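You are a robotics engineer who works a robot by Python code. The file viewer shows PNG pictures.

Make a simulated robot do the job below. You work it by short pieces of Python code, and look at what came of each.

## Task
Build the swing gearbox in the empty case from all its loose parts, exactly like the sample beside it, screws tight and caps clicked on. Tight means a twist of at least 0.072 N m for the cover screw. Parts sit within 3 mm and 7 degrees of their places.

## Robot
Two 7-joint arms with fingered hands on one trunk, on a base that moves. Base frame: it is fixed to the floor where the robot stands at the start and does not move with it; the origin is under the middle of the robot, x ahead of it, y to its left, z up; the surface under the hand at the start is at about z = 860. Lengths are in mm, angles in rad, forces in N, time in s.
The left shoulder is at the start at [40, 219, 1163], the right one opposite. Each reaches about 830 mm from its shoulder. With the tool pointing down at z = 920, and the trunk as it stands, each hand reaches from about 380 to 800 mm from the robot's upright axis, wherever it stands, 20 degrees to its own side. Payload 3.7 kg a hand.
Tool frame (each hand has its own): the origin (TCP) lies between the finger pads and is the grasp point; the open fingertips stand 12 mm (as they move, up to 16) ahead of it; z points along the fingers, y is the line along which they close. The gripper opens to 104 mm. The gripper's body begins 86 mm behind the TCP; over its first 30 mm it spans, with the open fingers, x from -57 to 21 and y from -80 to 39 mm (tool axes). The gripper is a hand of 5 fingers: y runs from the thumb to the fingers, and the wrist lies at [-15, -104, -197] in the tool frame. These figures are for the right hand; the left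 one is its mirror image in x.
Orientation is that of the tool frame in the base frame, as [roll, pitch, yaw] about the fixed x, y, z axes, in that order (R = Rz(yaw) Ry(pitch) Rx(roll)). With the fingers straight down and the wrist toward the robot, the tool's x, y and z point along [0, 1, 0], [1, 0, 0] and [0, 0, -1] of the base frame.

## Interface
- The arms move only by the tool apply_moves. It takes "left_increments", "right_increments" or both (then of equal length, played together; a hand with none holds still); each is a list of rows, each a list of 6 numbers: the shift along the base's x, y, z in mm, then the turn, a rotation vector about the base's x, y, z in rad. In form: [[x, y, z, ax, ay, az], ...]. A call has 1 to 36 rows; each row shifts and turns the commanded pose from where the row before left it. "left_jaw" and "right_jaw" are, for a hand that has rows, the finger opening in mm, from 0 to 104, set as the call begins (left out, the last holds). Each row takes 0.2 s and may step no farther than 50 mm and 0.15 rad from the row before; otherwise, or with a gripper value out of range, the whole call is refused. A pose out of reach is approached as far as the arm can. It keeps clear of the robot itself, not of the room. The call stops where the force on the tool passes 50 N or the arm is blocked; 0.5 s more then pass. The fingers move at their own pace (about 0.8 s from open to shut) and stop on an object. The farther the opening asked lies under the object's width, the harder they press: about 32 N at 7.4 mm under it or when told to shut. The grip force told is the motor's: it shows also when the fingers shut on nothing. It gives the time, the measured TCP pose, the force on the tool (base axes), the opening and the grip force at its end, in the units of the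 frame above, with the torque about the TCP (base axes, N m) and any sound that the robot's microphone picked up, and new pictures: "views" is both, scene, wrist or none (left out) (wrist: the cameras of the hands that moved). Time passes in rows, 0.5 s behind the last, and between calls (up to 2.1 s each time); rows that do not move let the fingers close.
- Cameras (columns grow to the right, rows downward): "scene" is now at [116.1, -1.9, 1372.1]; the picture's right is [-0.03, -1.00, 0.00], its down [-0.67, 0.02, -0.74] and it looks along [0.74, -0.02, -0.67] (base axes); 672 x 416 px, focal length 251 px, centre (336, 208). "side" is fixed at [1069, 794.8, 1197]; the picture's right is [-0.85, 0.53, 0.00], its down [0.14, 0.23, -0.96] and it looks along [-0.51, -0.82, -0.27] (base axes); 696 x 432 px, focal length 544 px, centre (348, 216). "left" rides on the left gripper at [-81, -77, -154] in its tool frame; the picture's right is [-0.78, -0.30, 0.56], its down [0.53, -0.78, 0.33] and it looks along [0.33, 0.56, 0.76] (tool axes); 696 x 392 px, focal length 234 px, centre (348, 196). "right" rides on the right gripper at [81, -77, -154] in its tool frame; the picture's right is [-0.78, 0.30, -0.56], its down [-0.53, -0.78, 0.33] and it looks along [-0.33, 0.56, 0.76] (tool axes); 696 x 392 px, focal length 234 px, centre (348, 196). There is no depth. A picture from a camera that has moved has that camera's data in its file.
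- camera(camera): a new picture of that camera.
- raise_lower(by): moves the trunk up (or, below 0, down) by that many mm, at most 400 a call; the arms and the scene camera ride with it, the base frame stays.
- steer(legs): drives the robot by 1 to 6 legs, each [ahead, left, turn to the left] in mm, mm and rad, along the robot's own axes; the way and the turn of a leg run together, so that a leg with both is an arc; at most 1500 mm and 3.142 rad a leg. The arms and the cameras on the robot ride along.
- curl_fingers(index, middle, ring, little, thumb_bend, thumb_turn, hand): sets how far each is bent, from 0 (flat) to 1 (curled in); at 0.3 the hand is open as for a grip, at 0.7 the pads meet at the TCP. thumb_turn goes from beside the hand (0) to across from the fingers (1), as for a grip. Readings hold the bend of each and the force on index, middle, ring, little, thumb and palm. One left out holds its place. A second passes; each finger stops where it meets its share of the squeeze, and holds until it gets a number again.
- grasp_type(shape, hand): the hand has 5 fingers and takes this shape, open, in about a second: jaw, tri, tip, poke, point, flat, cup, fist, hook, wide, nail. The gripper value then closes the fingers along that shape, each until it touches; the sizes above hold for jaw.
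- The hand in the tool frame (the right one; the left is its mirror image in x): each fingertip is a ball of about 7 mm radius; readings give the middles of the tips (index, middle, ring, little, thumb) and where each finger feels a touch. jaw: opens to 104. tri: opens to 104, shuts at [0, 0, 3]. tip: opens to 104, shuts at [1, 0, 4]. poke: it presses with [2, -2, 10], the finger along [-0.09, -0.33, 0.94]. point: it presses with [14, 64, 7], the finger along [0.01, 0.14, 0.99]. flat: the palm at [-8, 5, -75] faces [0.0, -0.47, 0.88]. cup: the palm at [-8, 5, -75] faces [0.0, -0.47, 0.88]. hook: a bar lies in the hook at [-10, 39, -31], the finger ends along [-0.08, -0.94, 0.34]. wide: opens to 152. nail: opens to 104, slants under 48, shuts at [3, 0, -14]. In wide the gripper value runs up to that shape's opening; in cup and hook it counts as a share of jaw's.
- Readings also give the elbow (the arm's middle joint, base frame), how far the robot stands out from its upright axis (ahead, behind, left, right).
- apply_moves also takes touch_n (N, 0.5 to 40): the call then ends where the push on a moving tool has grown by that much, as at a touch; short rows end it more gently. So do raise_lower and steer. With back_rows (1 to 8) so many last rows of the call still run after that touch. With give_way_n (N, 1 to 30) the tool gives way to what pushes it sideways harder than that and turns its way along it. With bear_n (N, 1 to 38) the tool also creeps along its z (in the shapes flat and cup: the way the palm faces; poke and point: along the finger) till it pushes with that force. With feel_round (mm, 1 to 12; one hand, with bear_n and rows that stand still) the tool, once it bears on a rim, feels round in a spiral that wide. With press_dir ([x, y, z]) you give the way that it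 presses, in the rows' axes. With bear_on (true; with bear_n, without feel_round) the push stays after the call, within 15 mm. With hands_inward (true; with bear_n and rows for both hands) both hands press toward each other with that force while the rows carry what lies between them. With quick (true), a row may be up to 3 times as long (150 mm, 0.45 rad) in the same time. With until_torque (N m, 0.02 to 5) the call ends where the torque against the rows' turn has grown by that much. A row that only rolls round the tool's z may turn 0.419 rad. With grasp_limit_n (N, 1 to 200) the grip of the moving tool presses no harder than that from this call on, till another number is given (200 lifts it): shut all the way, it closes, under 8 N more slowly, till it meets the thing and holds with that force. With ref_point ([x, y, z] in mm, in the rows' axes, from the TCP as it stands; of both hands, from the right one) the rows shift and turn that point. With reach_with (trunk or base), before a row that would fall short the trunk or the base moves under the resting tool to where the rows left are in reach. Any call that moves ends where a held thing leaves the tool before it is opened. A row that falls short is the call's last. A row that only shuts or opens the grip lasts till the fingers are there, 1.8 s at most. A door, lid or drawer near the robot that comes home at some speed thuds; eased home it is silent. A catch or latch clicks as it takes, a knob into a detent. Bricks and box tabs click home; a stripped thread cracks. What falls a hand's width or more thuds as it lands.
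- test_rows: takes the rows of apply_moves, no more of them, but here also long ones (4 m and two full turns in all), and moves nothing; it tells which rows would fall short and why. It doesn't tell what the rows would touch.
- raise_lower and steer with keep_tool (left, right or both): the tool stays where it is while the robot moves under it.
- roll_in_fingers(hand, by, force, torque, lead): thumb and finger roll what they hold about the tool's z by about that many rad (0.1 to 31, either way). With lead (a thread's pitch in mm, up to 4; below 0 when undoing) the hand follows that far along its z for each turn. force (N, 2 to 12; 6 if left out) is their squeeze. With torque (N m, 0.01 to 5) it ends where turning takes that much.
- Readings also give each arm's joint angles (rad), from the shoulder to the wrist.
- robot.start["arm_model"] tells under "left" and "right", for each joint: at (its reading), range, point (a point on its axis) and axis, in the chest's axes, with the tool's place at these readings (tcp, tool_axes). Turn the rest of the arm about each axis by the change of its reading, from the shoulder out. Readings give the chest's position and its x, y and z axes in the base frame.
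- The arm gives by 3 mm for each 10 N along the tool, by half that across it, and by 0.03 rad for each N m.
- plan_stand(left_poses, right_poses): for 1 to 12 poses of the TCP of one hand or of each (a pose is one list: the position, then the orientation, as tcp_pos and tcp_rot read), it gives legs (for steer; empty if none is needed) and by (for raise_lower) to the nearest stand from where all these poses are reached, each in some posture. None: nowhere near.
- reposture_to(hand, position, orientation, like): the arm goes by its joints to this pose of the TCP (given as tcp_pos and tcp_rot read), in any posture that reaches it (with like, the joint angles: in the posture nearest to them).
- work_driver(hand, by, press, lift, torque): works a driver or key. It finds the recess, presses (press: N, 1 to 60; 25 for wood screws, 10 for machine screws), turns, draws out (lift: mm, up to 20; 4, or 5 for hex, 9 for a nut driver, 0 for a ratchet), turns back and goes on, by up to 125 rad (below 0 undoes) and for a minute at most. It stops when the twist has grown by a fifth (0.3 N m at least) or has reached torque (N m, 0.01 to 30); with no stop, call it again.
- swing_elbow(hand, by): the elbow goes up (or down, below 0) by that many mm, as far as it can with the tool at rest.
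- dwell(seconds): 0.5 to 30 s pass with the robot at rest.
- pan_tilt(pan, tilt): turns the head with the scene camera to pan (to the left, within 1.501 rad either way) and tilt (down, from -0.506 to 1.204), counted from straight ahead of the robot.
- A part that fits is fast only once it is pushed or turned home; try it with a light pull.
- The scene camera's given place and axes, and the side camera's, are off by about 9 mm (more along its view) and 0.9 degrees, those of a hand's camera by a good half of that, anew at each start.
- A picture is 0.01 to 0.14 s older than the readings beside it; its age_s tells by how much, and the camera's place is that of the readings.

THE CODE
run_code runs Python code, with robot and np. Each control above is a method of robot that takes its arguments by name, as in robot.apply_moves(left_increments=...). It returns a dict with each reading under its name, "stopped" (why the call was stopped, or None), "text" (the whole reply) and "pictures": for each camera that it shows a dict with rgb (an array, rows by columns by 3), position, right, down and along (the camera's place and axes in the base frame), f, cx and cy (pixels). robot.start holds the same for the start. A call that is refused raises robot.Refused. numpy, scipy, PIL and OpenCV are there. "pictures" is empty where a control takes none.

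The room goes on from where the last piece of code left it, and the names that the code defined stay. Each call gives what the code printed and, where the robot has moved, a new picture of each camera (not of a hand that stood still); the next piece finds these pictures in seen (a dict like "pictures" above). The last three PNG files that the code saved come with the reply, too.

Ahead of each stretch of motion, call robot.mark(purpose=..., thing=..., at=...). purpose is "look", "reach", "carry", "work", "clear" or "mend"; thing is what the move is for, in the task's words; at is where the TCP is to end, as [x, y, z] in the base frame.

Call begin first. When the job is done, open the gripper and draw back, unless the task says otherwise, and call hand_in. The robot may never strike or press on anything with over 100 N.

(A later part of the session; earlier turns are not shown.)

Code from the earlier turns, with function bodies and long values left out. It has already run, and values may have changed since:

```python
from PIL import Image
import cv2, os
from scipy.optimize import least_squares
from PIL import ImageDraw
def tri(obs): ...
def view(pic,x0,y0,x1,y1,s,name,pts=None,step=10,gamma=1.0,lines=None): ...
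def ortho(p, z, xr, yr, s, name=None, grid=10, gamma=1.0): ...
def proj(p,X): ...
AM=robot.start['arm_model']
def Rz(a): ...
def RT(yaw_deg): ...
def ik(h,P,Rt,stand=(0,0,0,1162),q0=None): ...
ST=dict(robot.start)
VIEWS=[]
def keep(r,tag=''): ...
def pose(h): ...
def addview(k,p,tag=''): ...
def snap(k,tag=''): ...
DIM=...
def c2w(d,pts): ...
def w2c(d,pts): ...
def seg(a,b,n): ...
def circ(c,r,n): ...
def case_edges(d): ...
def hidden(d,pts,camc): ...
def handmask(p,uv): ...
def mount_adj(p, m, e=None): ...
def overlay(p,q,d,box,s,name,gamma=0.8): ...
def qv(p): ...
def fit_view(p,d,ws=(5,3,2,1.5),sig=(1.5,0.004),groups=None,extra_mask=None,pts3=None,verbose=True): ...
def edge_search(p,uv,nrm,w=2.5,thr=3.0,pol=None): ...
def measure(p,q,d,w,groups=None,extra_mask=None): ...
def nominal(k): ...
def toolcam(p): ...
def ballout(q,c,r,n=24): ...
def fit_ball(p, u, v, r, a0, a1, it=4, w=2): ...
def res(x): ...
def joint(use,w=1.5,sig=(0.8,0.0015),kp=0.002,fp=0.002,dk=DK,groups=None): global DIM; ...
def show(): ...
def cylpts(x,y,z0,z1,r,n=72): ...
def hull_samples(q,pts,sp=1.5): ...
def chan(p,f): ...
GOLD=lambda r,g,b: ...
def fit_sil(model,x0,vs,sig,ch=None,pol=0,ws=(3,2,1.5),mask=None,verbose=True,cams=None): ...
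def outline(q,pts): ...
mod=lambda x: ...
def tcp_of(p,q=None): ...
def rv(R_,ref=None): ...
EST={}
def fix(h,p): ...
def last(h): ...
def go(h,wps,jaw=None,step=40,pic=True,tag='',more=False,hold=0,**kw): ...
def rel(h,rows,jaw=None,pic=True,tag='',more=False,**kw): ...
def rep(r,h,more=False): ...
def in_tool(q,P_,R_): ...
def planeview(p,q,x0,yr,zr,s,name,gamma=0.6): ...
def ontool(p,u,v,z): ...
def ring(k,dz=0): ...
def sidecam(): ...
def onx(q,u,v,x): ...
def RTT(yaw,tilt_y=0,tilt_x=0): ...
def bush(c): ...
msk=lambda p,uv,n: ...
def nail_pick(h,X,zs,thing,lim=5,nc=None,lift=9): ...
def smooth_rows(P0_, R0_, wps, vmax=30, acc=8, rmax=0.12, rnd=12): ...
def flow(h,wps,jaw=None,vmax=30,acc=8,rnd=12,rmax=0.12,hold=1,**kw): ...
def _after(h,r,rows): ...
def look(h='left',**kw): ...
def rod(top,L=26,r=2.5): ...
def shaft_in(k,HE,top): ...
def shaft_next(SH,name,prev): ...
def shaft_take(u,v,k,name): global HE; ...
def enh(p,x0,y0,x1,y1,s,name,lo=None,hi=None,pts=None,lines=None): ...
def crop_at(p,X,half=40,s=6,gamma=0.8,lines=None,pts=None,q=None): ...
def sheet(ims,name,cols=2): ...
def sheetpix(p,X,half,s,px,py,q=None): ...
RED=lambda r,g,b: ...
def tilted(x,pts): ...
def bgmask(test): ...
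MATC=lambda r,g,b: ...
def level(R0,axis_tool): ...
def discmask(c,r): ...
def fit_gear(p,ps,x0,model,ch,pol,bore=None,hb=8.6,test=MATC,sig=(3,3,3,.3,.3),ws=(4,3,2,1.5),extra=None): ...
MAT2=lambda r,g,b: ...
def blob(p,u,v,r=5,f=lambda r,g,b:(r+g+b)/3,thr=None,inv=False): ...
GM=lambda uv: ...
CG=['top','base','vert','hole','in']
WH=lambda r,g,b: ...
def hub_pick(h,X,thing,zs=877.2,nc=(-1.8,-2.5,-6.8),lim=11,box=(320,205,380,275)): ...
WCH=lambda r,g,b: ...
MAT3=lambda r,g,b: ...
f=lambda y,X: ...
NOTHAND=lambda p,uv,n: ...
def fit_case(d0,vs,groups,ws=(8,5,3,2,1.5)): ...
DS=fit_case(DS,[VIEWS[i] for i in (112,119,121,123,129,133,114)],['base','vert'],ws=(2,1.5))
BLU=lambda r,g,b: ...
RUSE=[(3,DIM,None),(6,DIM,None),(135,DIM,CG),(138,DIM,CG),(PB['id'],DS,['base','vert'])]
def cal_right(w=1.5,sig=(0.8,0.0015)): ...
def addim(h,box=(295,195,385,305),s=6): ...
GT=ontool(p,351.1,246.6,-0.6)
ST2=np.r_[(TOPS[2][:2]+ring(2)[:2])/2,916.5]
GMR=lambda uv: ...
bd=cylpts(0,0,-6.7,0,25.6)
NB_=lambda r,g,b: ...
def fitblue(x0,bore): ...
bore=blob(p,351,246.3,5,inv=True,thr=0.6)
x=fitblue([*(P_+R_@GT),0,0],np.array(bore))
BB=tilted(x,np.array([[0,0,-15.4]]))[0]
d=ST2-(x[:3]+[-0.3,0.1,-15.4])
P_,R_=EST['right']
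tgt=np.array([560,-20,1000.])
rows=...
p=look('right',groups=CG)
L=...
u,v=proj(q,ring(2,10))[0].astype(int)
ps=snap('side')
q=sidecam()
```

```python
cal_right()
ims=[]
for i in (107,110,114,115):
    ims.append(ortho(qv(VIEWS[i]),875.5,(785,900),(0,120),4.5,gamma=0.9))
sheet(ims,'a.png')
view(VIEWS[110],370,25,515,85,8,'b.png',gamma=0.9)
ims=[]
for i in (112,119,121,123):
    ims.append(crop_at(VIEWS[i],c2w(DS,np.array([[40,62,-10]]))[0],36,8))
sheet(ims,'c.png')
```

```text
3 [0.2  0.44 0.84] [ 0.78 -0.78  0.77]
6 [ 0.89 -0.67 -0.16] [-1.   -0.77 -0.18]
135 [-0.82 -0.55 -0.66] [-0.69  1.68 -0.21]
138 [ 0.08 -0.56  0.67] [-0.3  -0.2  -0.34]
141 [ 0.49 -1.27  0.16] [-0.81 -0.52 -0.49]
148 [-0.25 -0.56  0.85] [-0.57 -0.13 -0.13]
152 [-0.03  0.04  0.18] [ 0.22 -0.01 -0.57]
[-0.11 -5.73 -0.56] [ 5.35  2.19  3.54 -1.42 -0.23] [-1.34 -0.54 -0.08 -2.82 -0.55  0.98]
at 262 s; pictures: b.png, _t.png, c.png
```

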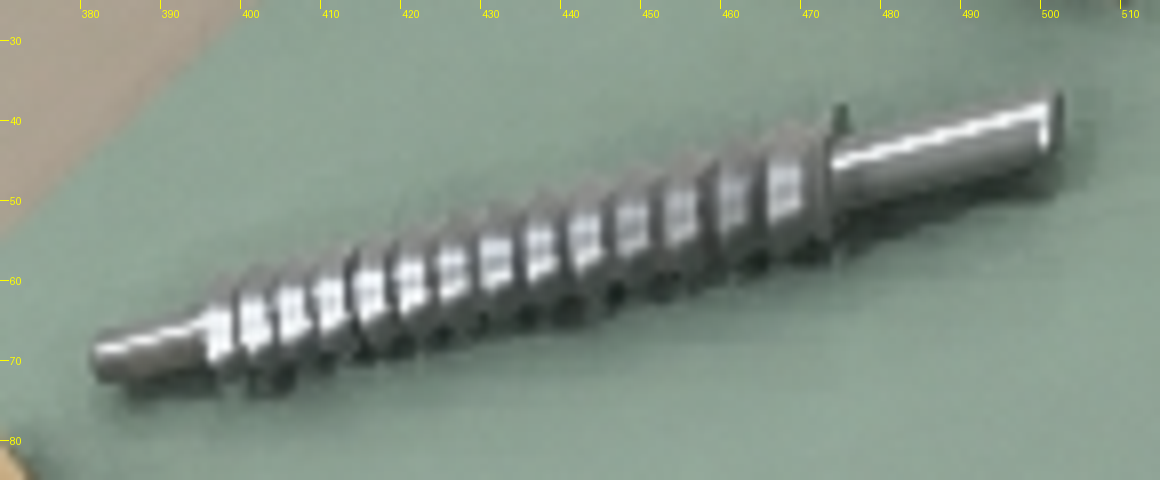

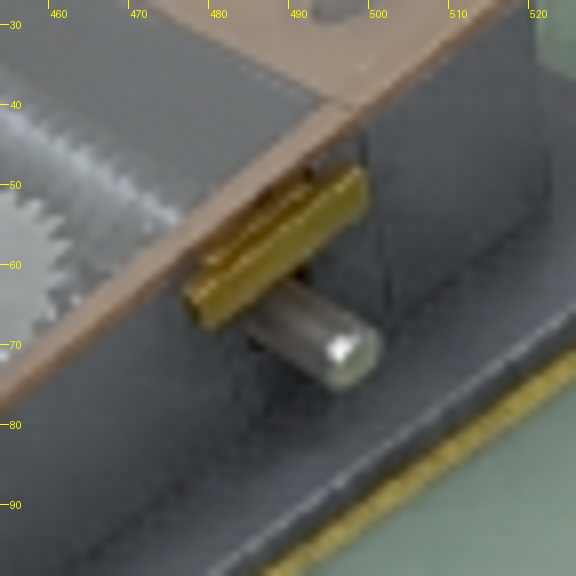

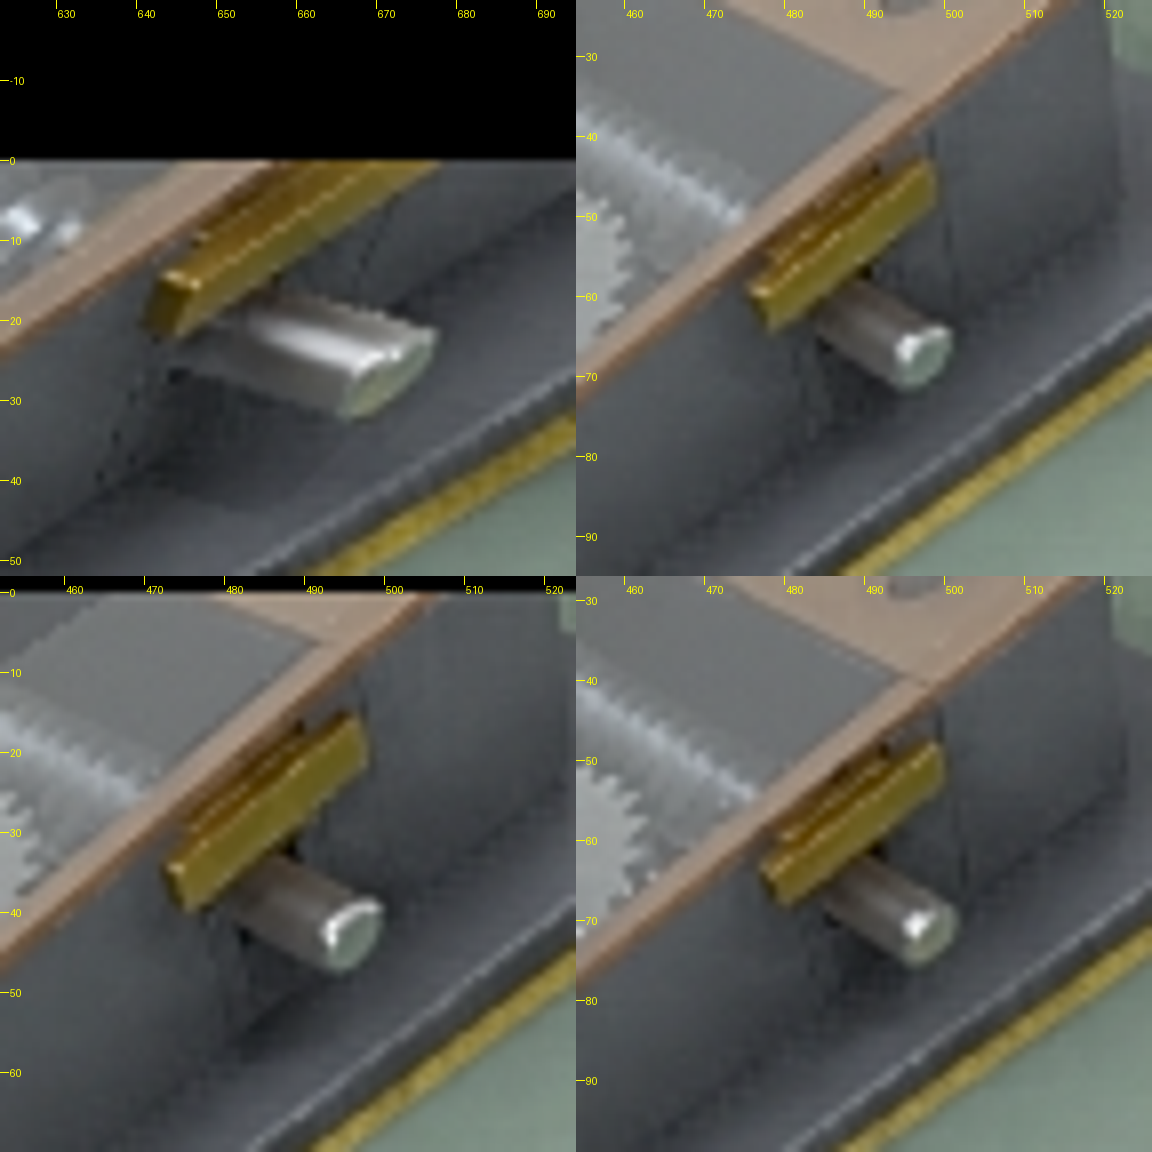

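```python
ims=[]
for i in (107,110,114,115):
    ims.append(ortho(qv(VIEWS[i]),875.5,(785,900),(0,120),4.8,gamma=0.9))
sheet(ims,'a.png')
def sp(i,X,half,s,px,py): return (qv(VIEWS[i]),*sheetpix(VIEWS[i],X,half,s,px,py))
Xc=c2w(DS,np.array([[40,62,-10]]))[0]
E1,e=tri([sp(112,Xc,36,8,390,373),sp(119,Xc,36,8,925-576,360),sp(121,Xc,36,8,356,935-576),sp(123,Xc,36,8,930-576,936-576)]); print('near end',w2c(DS,E1),e)
for nm,pp in (('keeper outer top corner -b',[(185,282),(762-576,296),(180,875-576),(775-576,879-576)]),('keeper outer bottom corner -b',[(170,340),(771-576,330),(188,910-576),(783-576,908-576)])):
    X,e=tri([sp(i,Xc,36,8,*c) for i,c in zip((112,119,121,123),pp)]); print(nm,w2c(DS,X),e)
X,e=tri([sp(i,Xc,36,8,*c) for i,c in zip((119,121,123),[(932-576,165),(360,717-576),(940-576,746-576)])]); print('top +b',w2c(DS,X),e)
view(VIEWS[141],0,215,110,340,8,'b.png',gamma=0.8); view(VIEWS[146],0,215,110,340,8,'c.png',gamma=0.8); print(VIEWS[146]['cam'])
```

```text
near end [[ 49.4   61.66 -14.15]] [[-0.1, 0.3], [0.1, -0.1], [-0.1, -0.0], [0.1, -0.1]]
keeper outer top corner -b [[38.92 53.09 -2.96]] [[-0.4, 0.9], [0.4, 0.3], [-0.0, -0.6], [-0.2, -0.4]]
keeper outer bottom corner -b [[39.96 52.55 -6.46]] [[0.0, -0.2], [0.2, 0.2], [0.1, -0.1], [-0.3, 0.0]]
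top +b [[39.42 70.8  -2.54]] [[0.1, 0.0], [0.3, -0.1], [-0.3, 0.1]]
right
at 262 s; pictures: a.png, b.png, c.png
```

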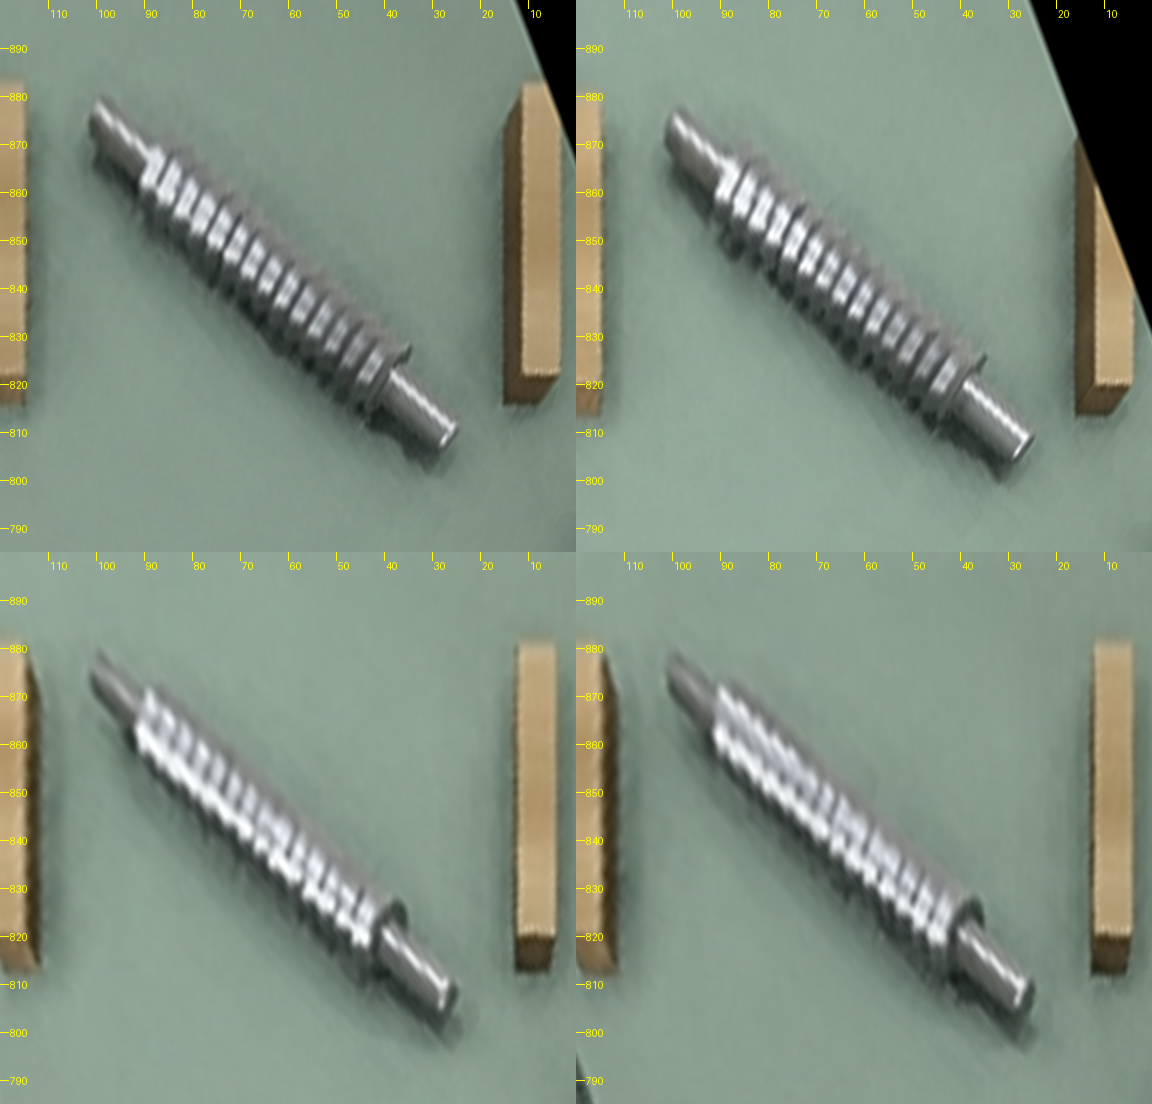

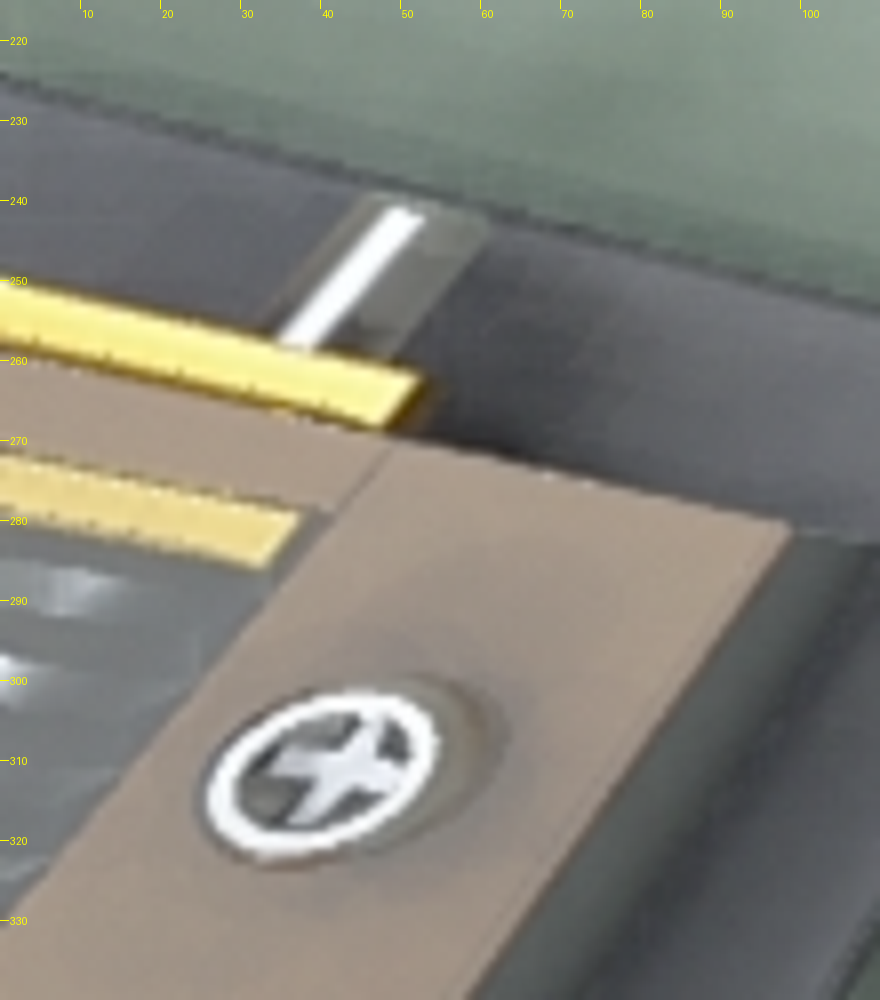

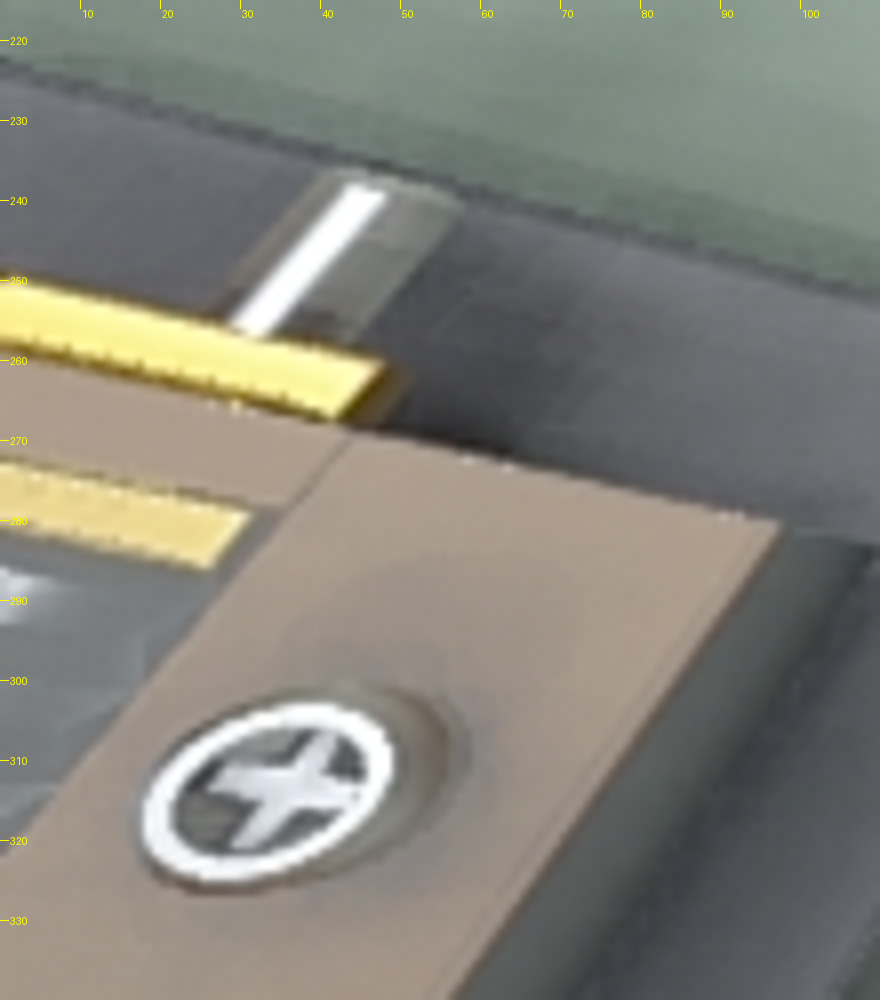

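```python
def axcyl(A,B,r,n=36):
    A=np.array(A,float);B=np.array(B,float); a=(B-A)/np.linalg.norm(B-A); e1=np.cross(a,[0,0,1.]); e1/=np.linalg.norm(e1); e2=np.cross(a,e1); t=np.arange(n)*2*np.pi/n; C=r*(np.outer(np.cos(t),e1)+np.outer(np.sin(t),e2))
    return np.vstack([A+C,B+C])
ims=[]
for i,s in ((112,1),(121,1),(141,-1),(146,-1)):
    if i==146: fit_view(VIEWS[i],DS,groups=['base','vert'])
    q=qv(VIEWS[i]); A,B=c2w(DS,np.array([[s*37,61.7,-14.1],[s*49.5,61.7,-14.1]]))
    ims.append(crop_at(VIEWS[i],(A+B)/2,28,10,lines=[outline(q,axcyl(A,B,r)) for r in (2.5,3.5)]))
sheet(ims,'a.png')
# loose worm
ims=[]
for i in (107,110,114,115):
    q=qv(VIEWS[i]); A=np.array([806.5,27.5,875.7]);B=np.array([876,99.5,875.7]); u=(B-A)/np.linalg.norm(B-A)
    ims.append(crop_at(VIEWS[i],(A+B)/2,66,4.5,lines=[outline(q,axcyl(A,A+u*17,3.5)),outline(q,axcyl(B-u*14,B,2.5)),outline(q,axcyl(A+u*18,B-u*14,5.3))]))
sheet(ims,'b.png')
```

```text
view 146 right n 24 med 0.14 e [ 0.13 -1.38  0.31] [-1.83  0.61 -1.32]
at 262 s; pictures: a.png, _t.png, b.png
```

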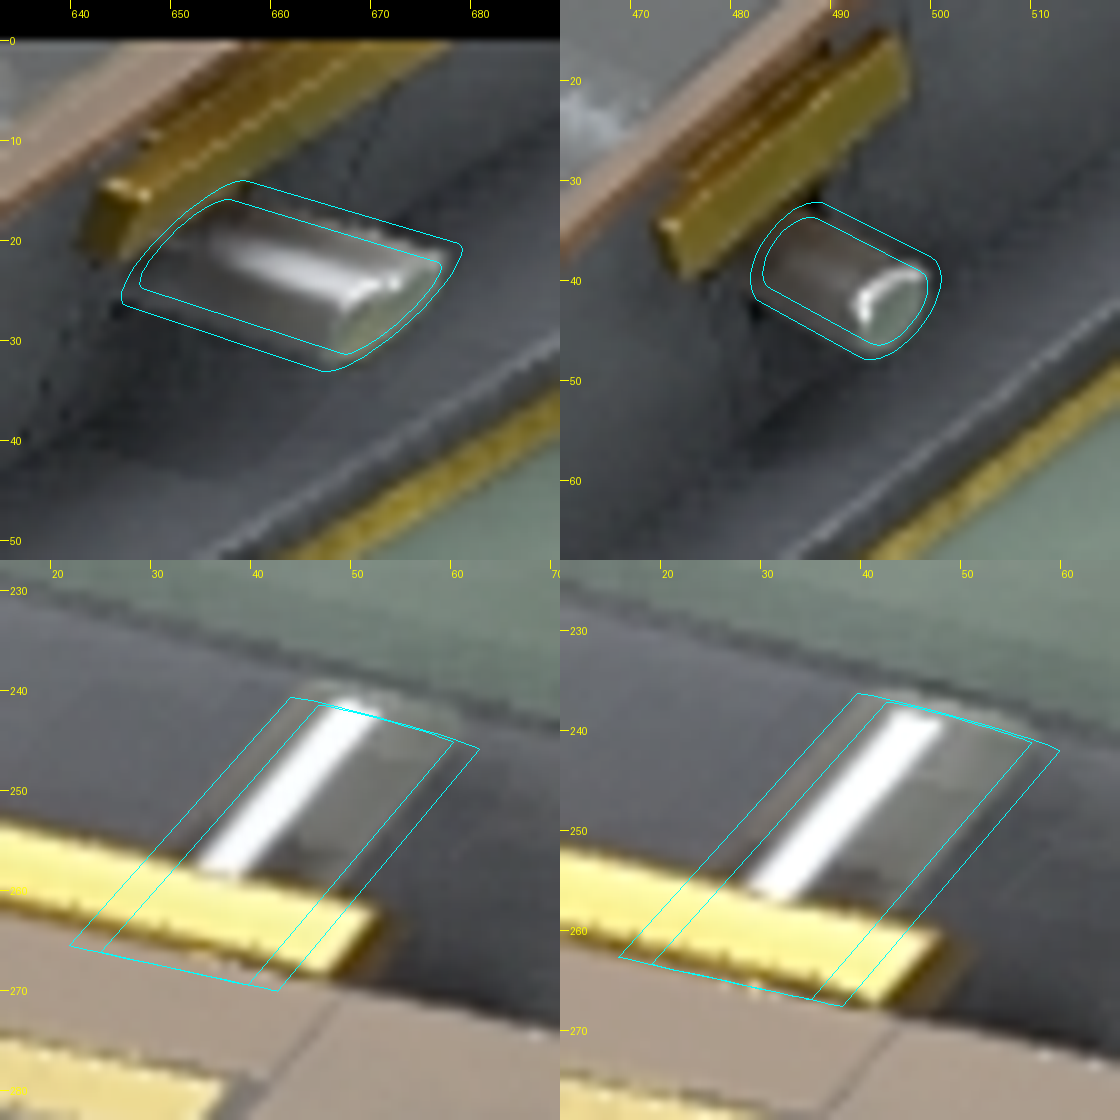

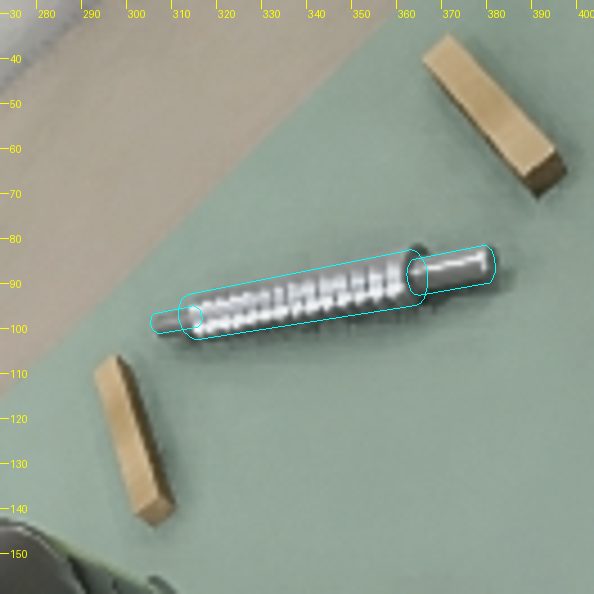

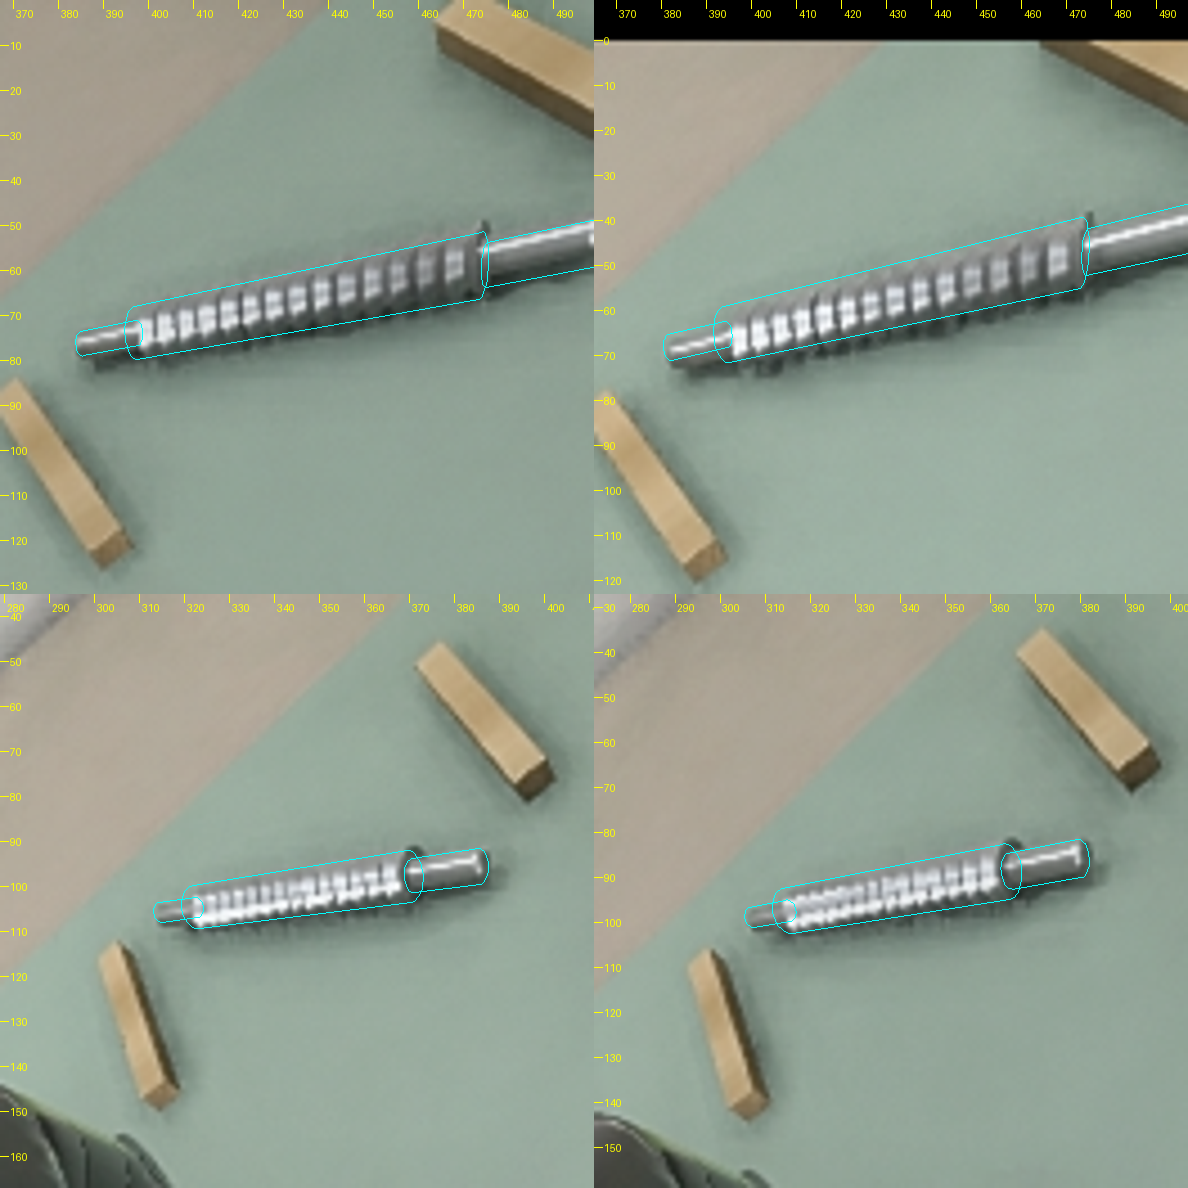

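```python
ims=[]
for i in (80,81,92,100,110,150):
    ims.append(crop_at(VIEWS[i],[603,166,874],24,9))
sheet(ims,'a.png',3)
ims=[]
for i in (80,81,92,100,110,150):
    ims.append(crop_at(VIEWS[i],[654,197,874],24,9))
sheet(ims,'b.png',3)
ims=[]
for i,s in ((148,-1),(150,-1),(133,1),(114,1),(112,1),(148,1)):
    ims.append(crop_at(VIEWS[i],c2w(DIM,np.array([[35*s,62,-8]]))[0],24,9,gamma=0.6))
sheet(ims,'c.png',3)
```

```text
at 262 s; pictures: b.png, _t.png, c.png
```

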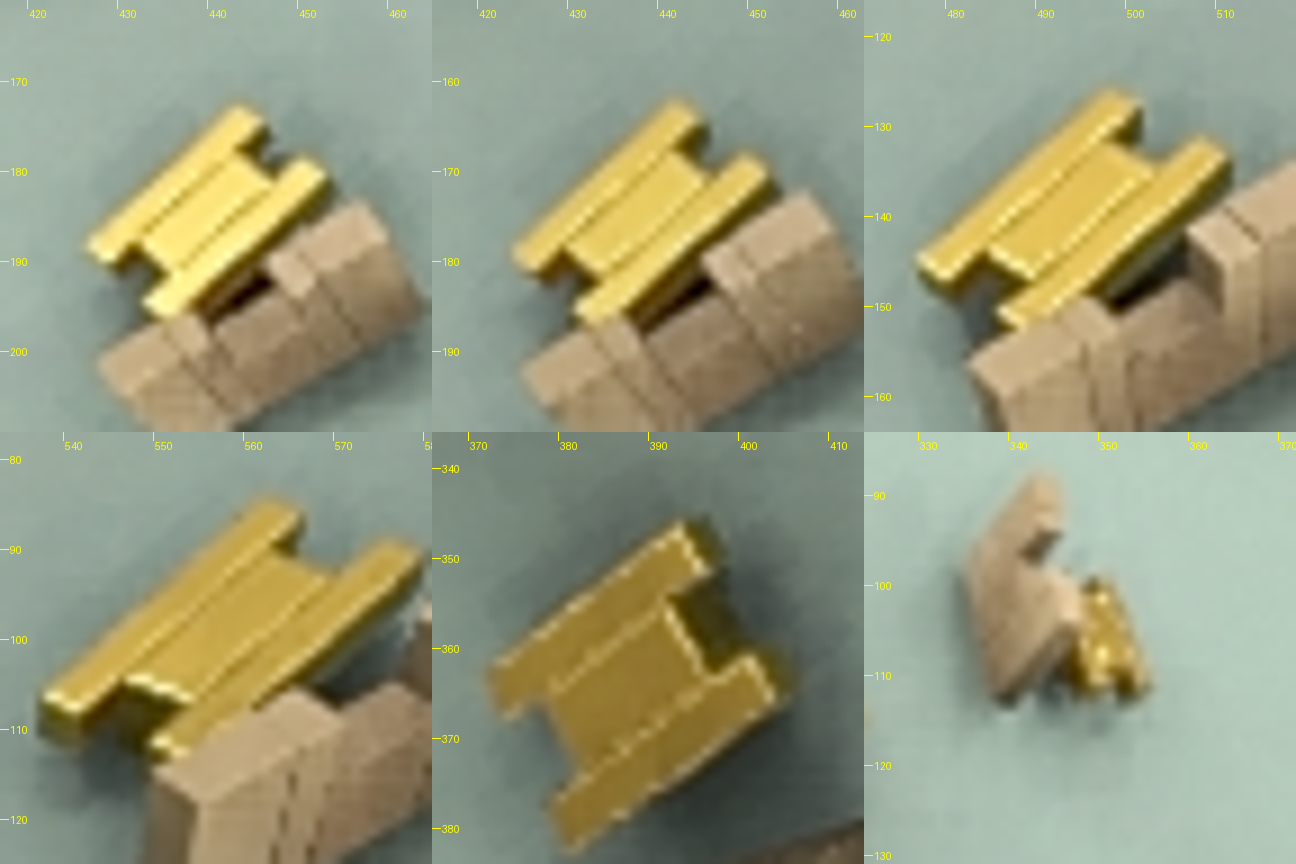

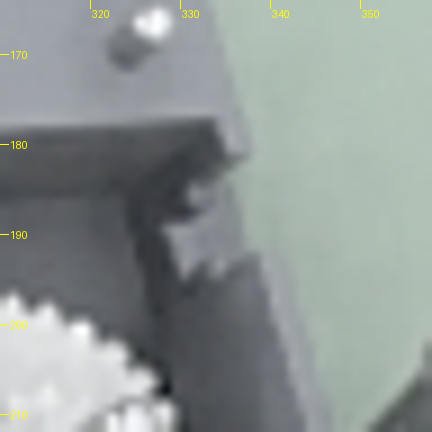

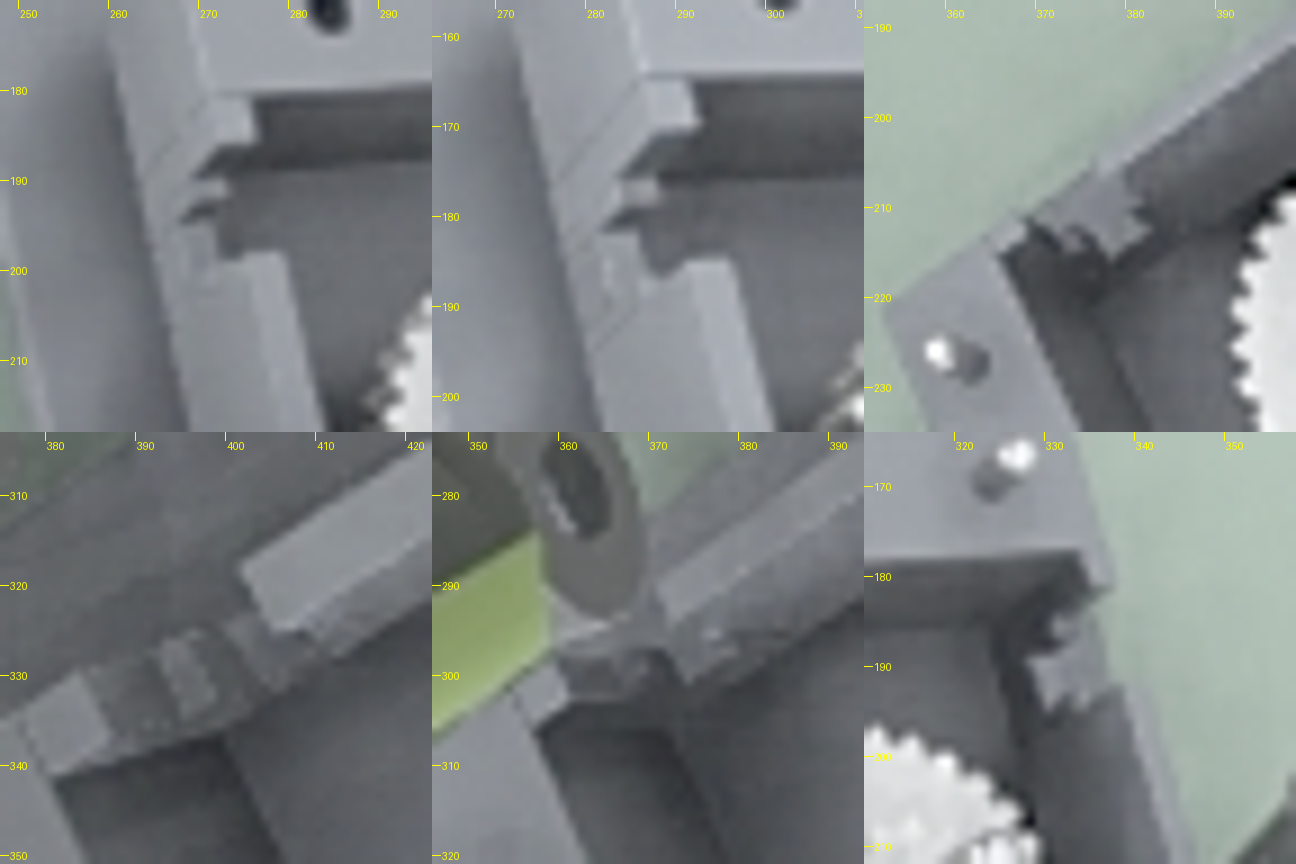

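```python
def crop(p,box,s,**kw):
    view(p,*box,s,'_t.bmp',**kw); return Image.open('_t.bmp').copy()
def crop_at(p,X,half=40,s=6,gamma=0.8,lines=None,pts=None,q=None):
    q=q or qv(p); u,v=proj(q,X)[0]; x0,y0=int(u-half),int(v-half)
    return crop(p,(x0,y0,x0+2*half,y0+2*half),s,gamma=gamma,lines=lines,pts=pts)
ims=[]
for i in (80,81,92,112,148,150):
    ims.append(crop_at(VIEWS[i],[603,166,874],24,9))
sheet(ims,'a.png',3)
view(VIEWS[153],362,275,438,312,16,'b.png',gamma=0.8,step=5)
def wallplane(i,a,br=(48,76),zr=(-22,4),s=16,d=None,gamma=0.6,q=None):
    d=d or DIM; p=VIEWS[i]; q=q or qv(p); W=int((br[1]-br[0])*s);H=int((zr[1]-zr[0])*s)
    B,Z=np.meshgrid(br[0]+(np.arange(W)+.5)/s,zr[1]-(np.arange(H)+.5)/s); uv=proj(q,c2w(d,np.c_[np.full(B.size,a),B.ravel(),Z.ravel()]))-0.5
    im=np.asarray(p['rgb'],np.float32); o=cv2.remap(im,uv[:,0].reshape(H,W).astype(np.float32),uv[:,1].reshape(H,W).astype(np.float32),cv2.INTER_CUBIC)
    lo,hi=np.percentile(o,[1,97]); c=Image.fromarray(np.clip((o-lo)/(hi-lo)*255,0,255).astype(np.uint8)); dr=ImageDraw.Draw(c)
    for b in range(br[0],br[1],2): dr.line([((b-br[0])*s,0),((b-br[0])*s,8)],fill=(255,255,0)); dr.text(((b-br[0])*s+2,8),str(b),fill=(255,255,0))
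    for z in range(zr[0],zr[1],2): dr.line([(0,(zr[1]-z)*s),(8,(zr[1]-z)*s)],fill=(255,255,0)); dr.text((10,(zr[1]-z)*s-5),str(z),fill=(255,255,0))
    return c
sheet([wallplane(150,-37),wallplane(148,-37),wallplane(133,33),wallplane(153,37,q=sidecam()),wallplane(121,37,d=DS),wallplane(119,37,d=DS)],'c.png',3)
```

```text
at 262 s; pictures: a.png, b.png, c.png
```

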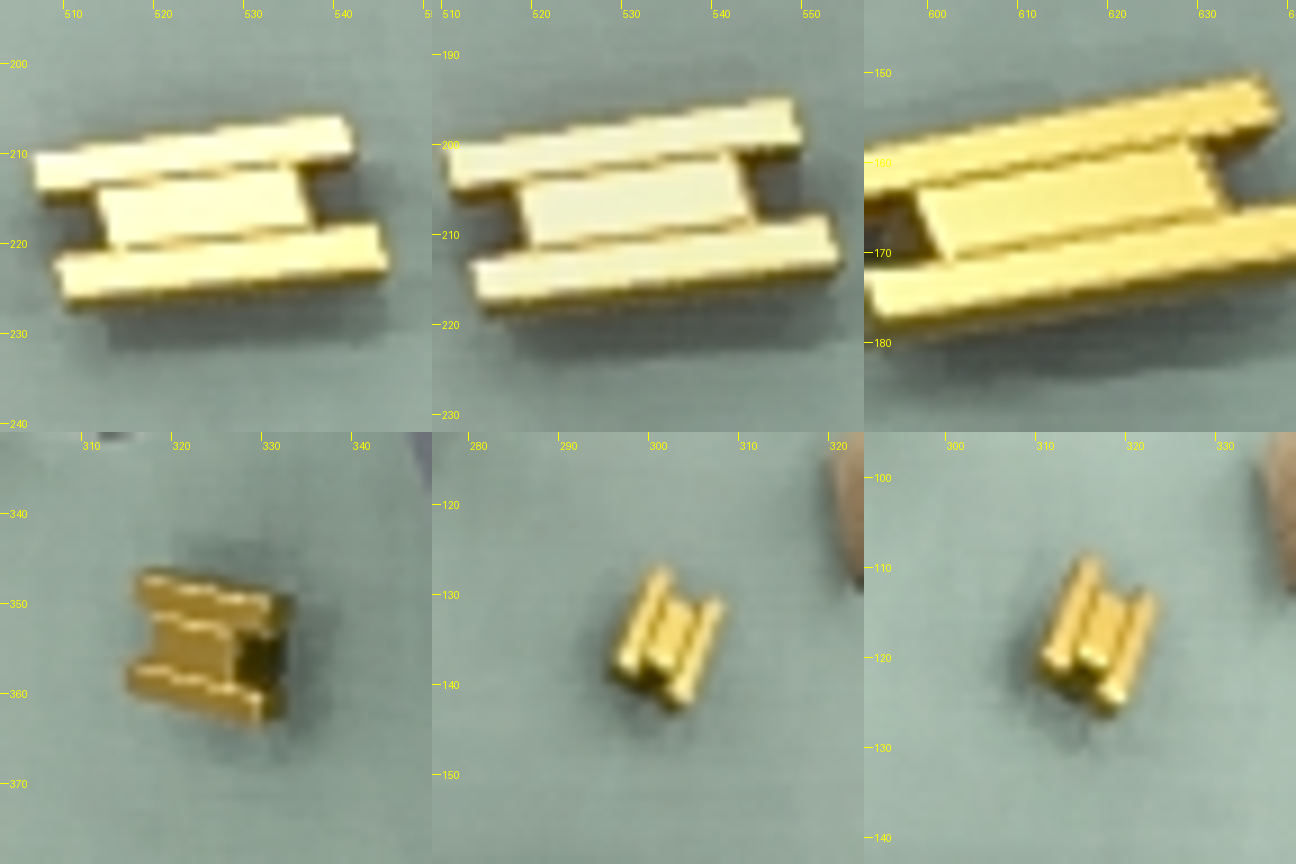

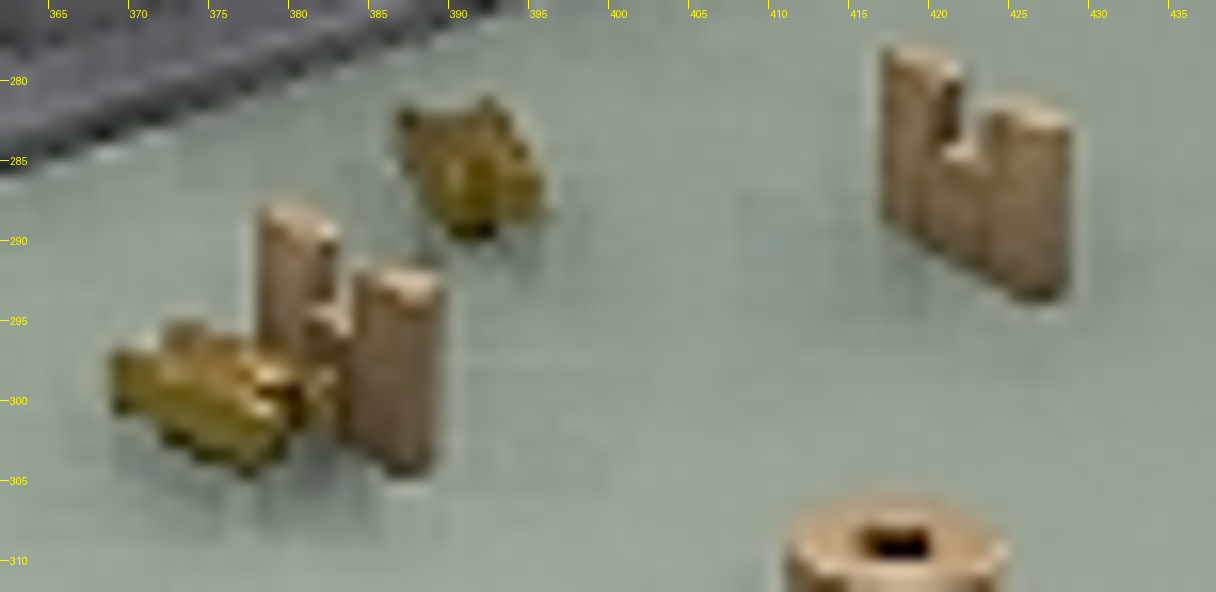

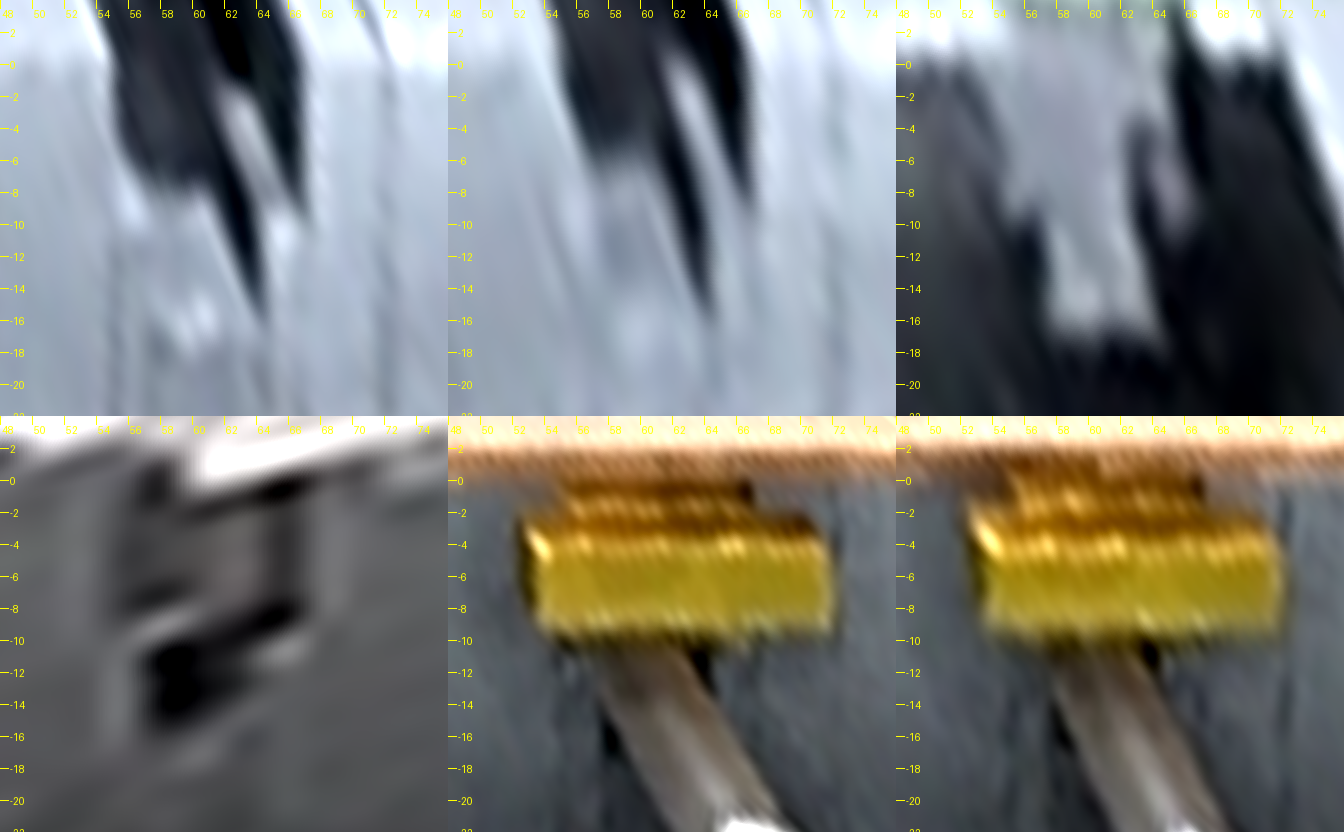

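```python
print(AM['left']['range'])
q0=[1.2,0.3,-1.0,1.2,0.7,-1.3,0.3]
T=[('worm',[847,69,864],-44),('wormpl',[601,88,895],-82),('gask',[554,-313,864],0),('gaskpl',[590,107,896],-82),('cover',[850,260,882],0),('coverpl',[601,27,907],8),('driver',[705,524,1040],20),('drvup',[705,524,1100],20),('screw',[627,-191,1060],-20),('hole',[634,-50,1080],0),('knob',[858,-168,895],-25),('wcap',[899,-119,882],-22),('crank',[548,-178,880],-30)]
for hd in (-25,-32,-40,-48,-56):
    st=(55,0,hd,1104); print(hd,[(n,round(float(ik('left',P,RT(y),st,q0)[0])),round(float(ik('left',P,RT(y),st,q0)[1][3]),1)) for n,P,y in T])
print(ST['stands out'] if 'stands out' in ST else None)
```

```text
[[-1.15192, 2.96706], [-0.40143, 2.56563], [-2.56563, 2.56563], [0.03491, 2.51327], [-2.86234, 2.86234], [-2.00713, 2.00713], [-3.00197, 3.00197]]
-25 [('worm', 0, 0.5), ('wormpl', 0, 1.8), ('gask', 0, 1.0), ('gaskpl', 0, 1.8), ('cover', 0, 0.8), ('coverpl', 0, 2.1), ('driver', 0, 1.1), ('drvup', 0, 0.9), ('screw', 0, 1.3), ('hole', 0, 1.6), ('knob', 39, 0.2), ('wcap', 54, 0.2), ('crank', 0, 1.8)]
-32 [('worm', 0, 0.8), ('wormpl', 0, 1.8), ('gask', 0, 1.2), ('gaskpl', 0, 1.9), ('cover', 0, 1.0), ('coverpl', 0, 2.2), ('driver', 0, 1.1), ('drvup', 0, 1.0), ('screw', 0, 1.5), ('hole', 0, 1.8), ('knob', 17, 0.2), ('wcap', 32, 0.2), ('crank', 0, 1.9)]
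-40 [('worm', 0, 1.0), ('wormpl', 0, 1.9), ('gask', 0, 1.4), ('gaskpl', 0, 2.0), ('cover', 0, 1.1), ('coverpl', 0, 2.3), ('driver', 0, 1.1), ('drvup', 0, 1.0), ('screw', 0, 1.6), ('hole', 0, 1.9), ('knob', 0, 0.5), ('wcap', 8, 0.2), ('crank', 0, 2.0)]
-48 [('worm', 0, 1.1), ('wormpl', 0, 2.0), ('gask', 0, 1.5), ('gaskpl', 0, 2.0), ('cover', 0, 1.2), ('coverpl', 0, 2.4), ('driver', 0, 1.1), ('drvup', 0, 1.0), ('screw', 0, 1.8), ('hole', 0, 2.0), ('knob', 0, 0.8), ('wcap', 0, 0.6), ('crank', 0, 2.2)]
-56 [('worm', 0, 1.2), ('wormpl', 0, 2.0), ('gask', 0, 1.7), ('gaskpl', 0, 2.0), ('cover', 0, 1.2), ('coverpl', 0, 2.4), ('driver', 0, 1.0), ('drvup', 0, 0.9), ('screw', 0, 1.9), ('hole', 0, 2.1), ('knob', 0, 1.0), ('wcap', 0, 0.8), ('crank', 0, 2.3)]
[582.0, 378.0, 411.0, 581.0]
at 262 s; pictures: none, as the robot has not moved
```

```python
robot.mark(purpose='reach',thing='worm',at=[847,69,864])
r=robot.steer(legs=[[0,0,-0.483-0.524]]); keep(r,'stand C'); print(r['stopped'],[ (k,ST[k]) for k in ('robot x, y, heading','left_tcp_pos','right_tcp_pos','chest position','left_joint angles','stands out')])
EST['left']=pose('left'); EST['right']=pose('right')
p=snap('left'); fit_view(p,DS,groups=['base','vert'],sig=(2,0.004)); print(tcp_of(p)[0]); PC0=p
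```

```text
None [('robot x, y, heading', [50.7, 1.1, -0.519]), ('left_tcp_pos', [545.4, -181.6, 974.1]), ('right_tcp_pos', [311.1, -439.3, 1000.1]), ('chest position', [53.9, -2.8, 1103.5]), ('left_joint angles', [1.299, 0.443, -1.0, 1.861, 0.771, -1.866, 1.131]), ('stands out', [582.0, 378.0, 411.0, 582.0])]
view 155 left n 0 med nan e [0. 0. 0.] [0. 0. 0.]
[ 544.42 -182.58  976.49]
at 265 s; pictures: scene, right, left, side
```

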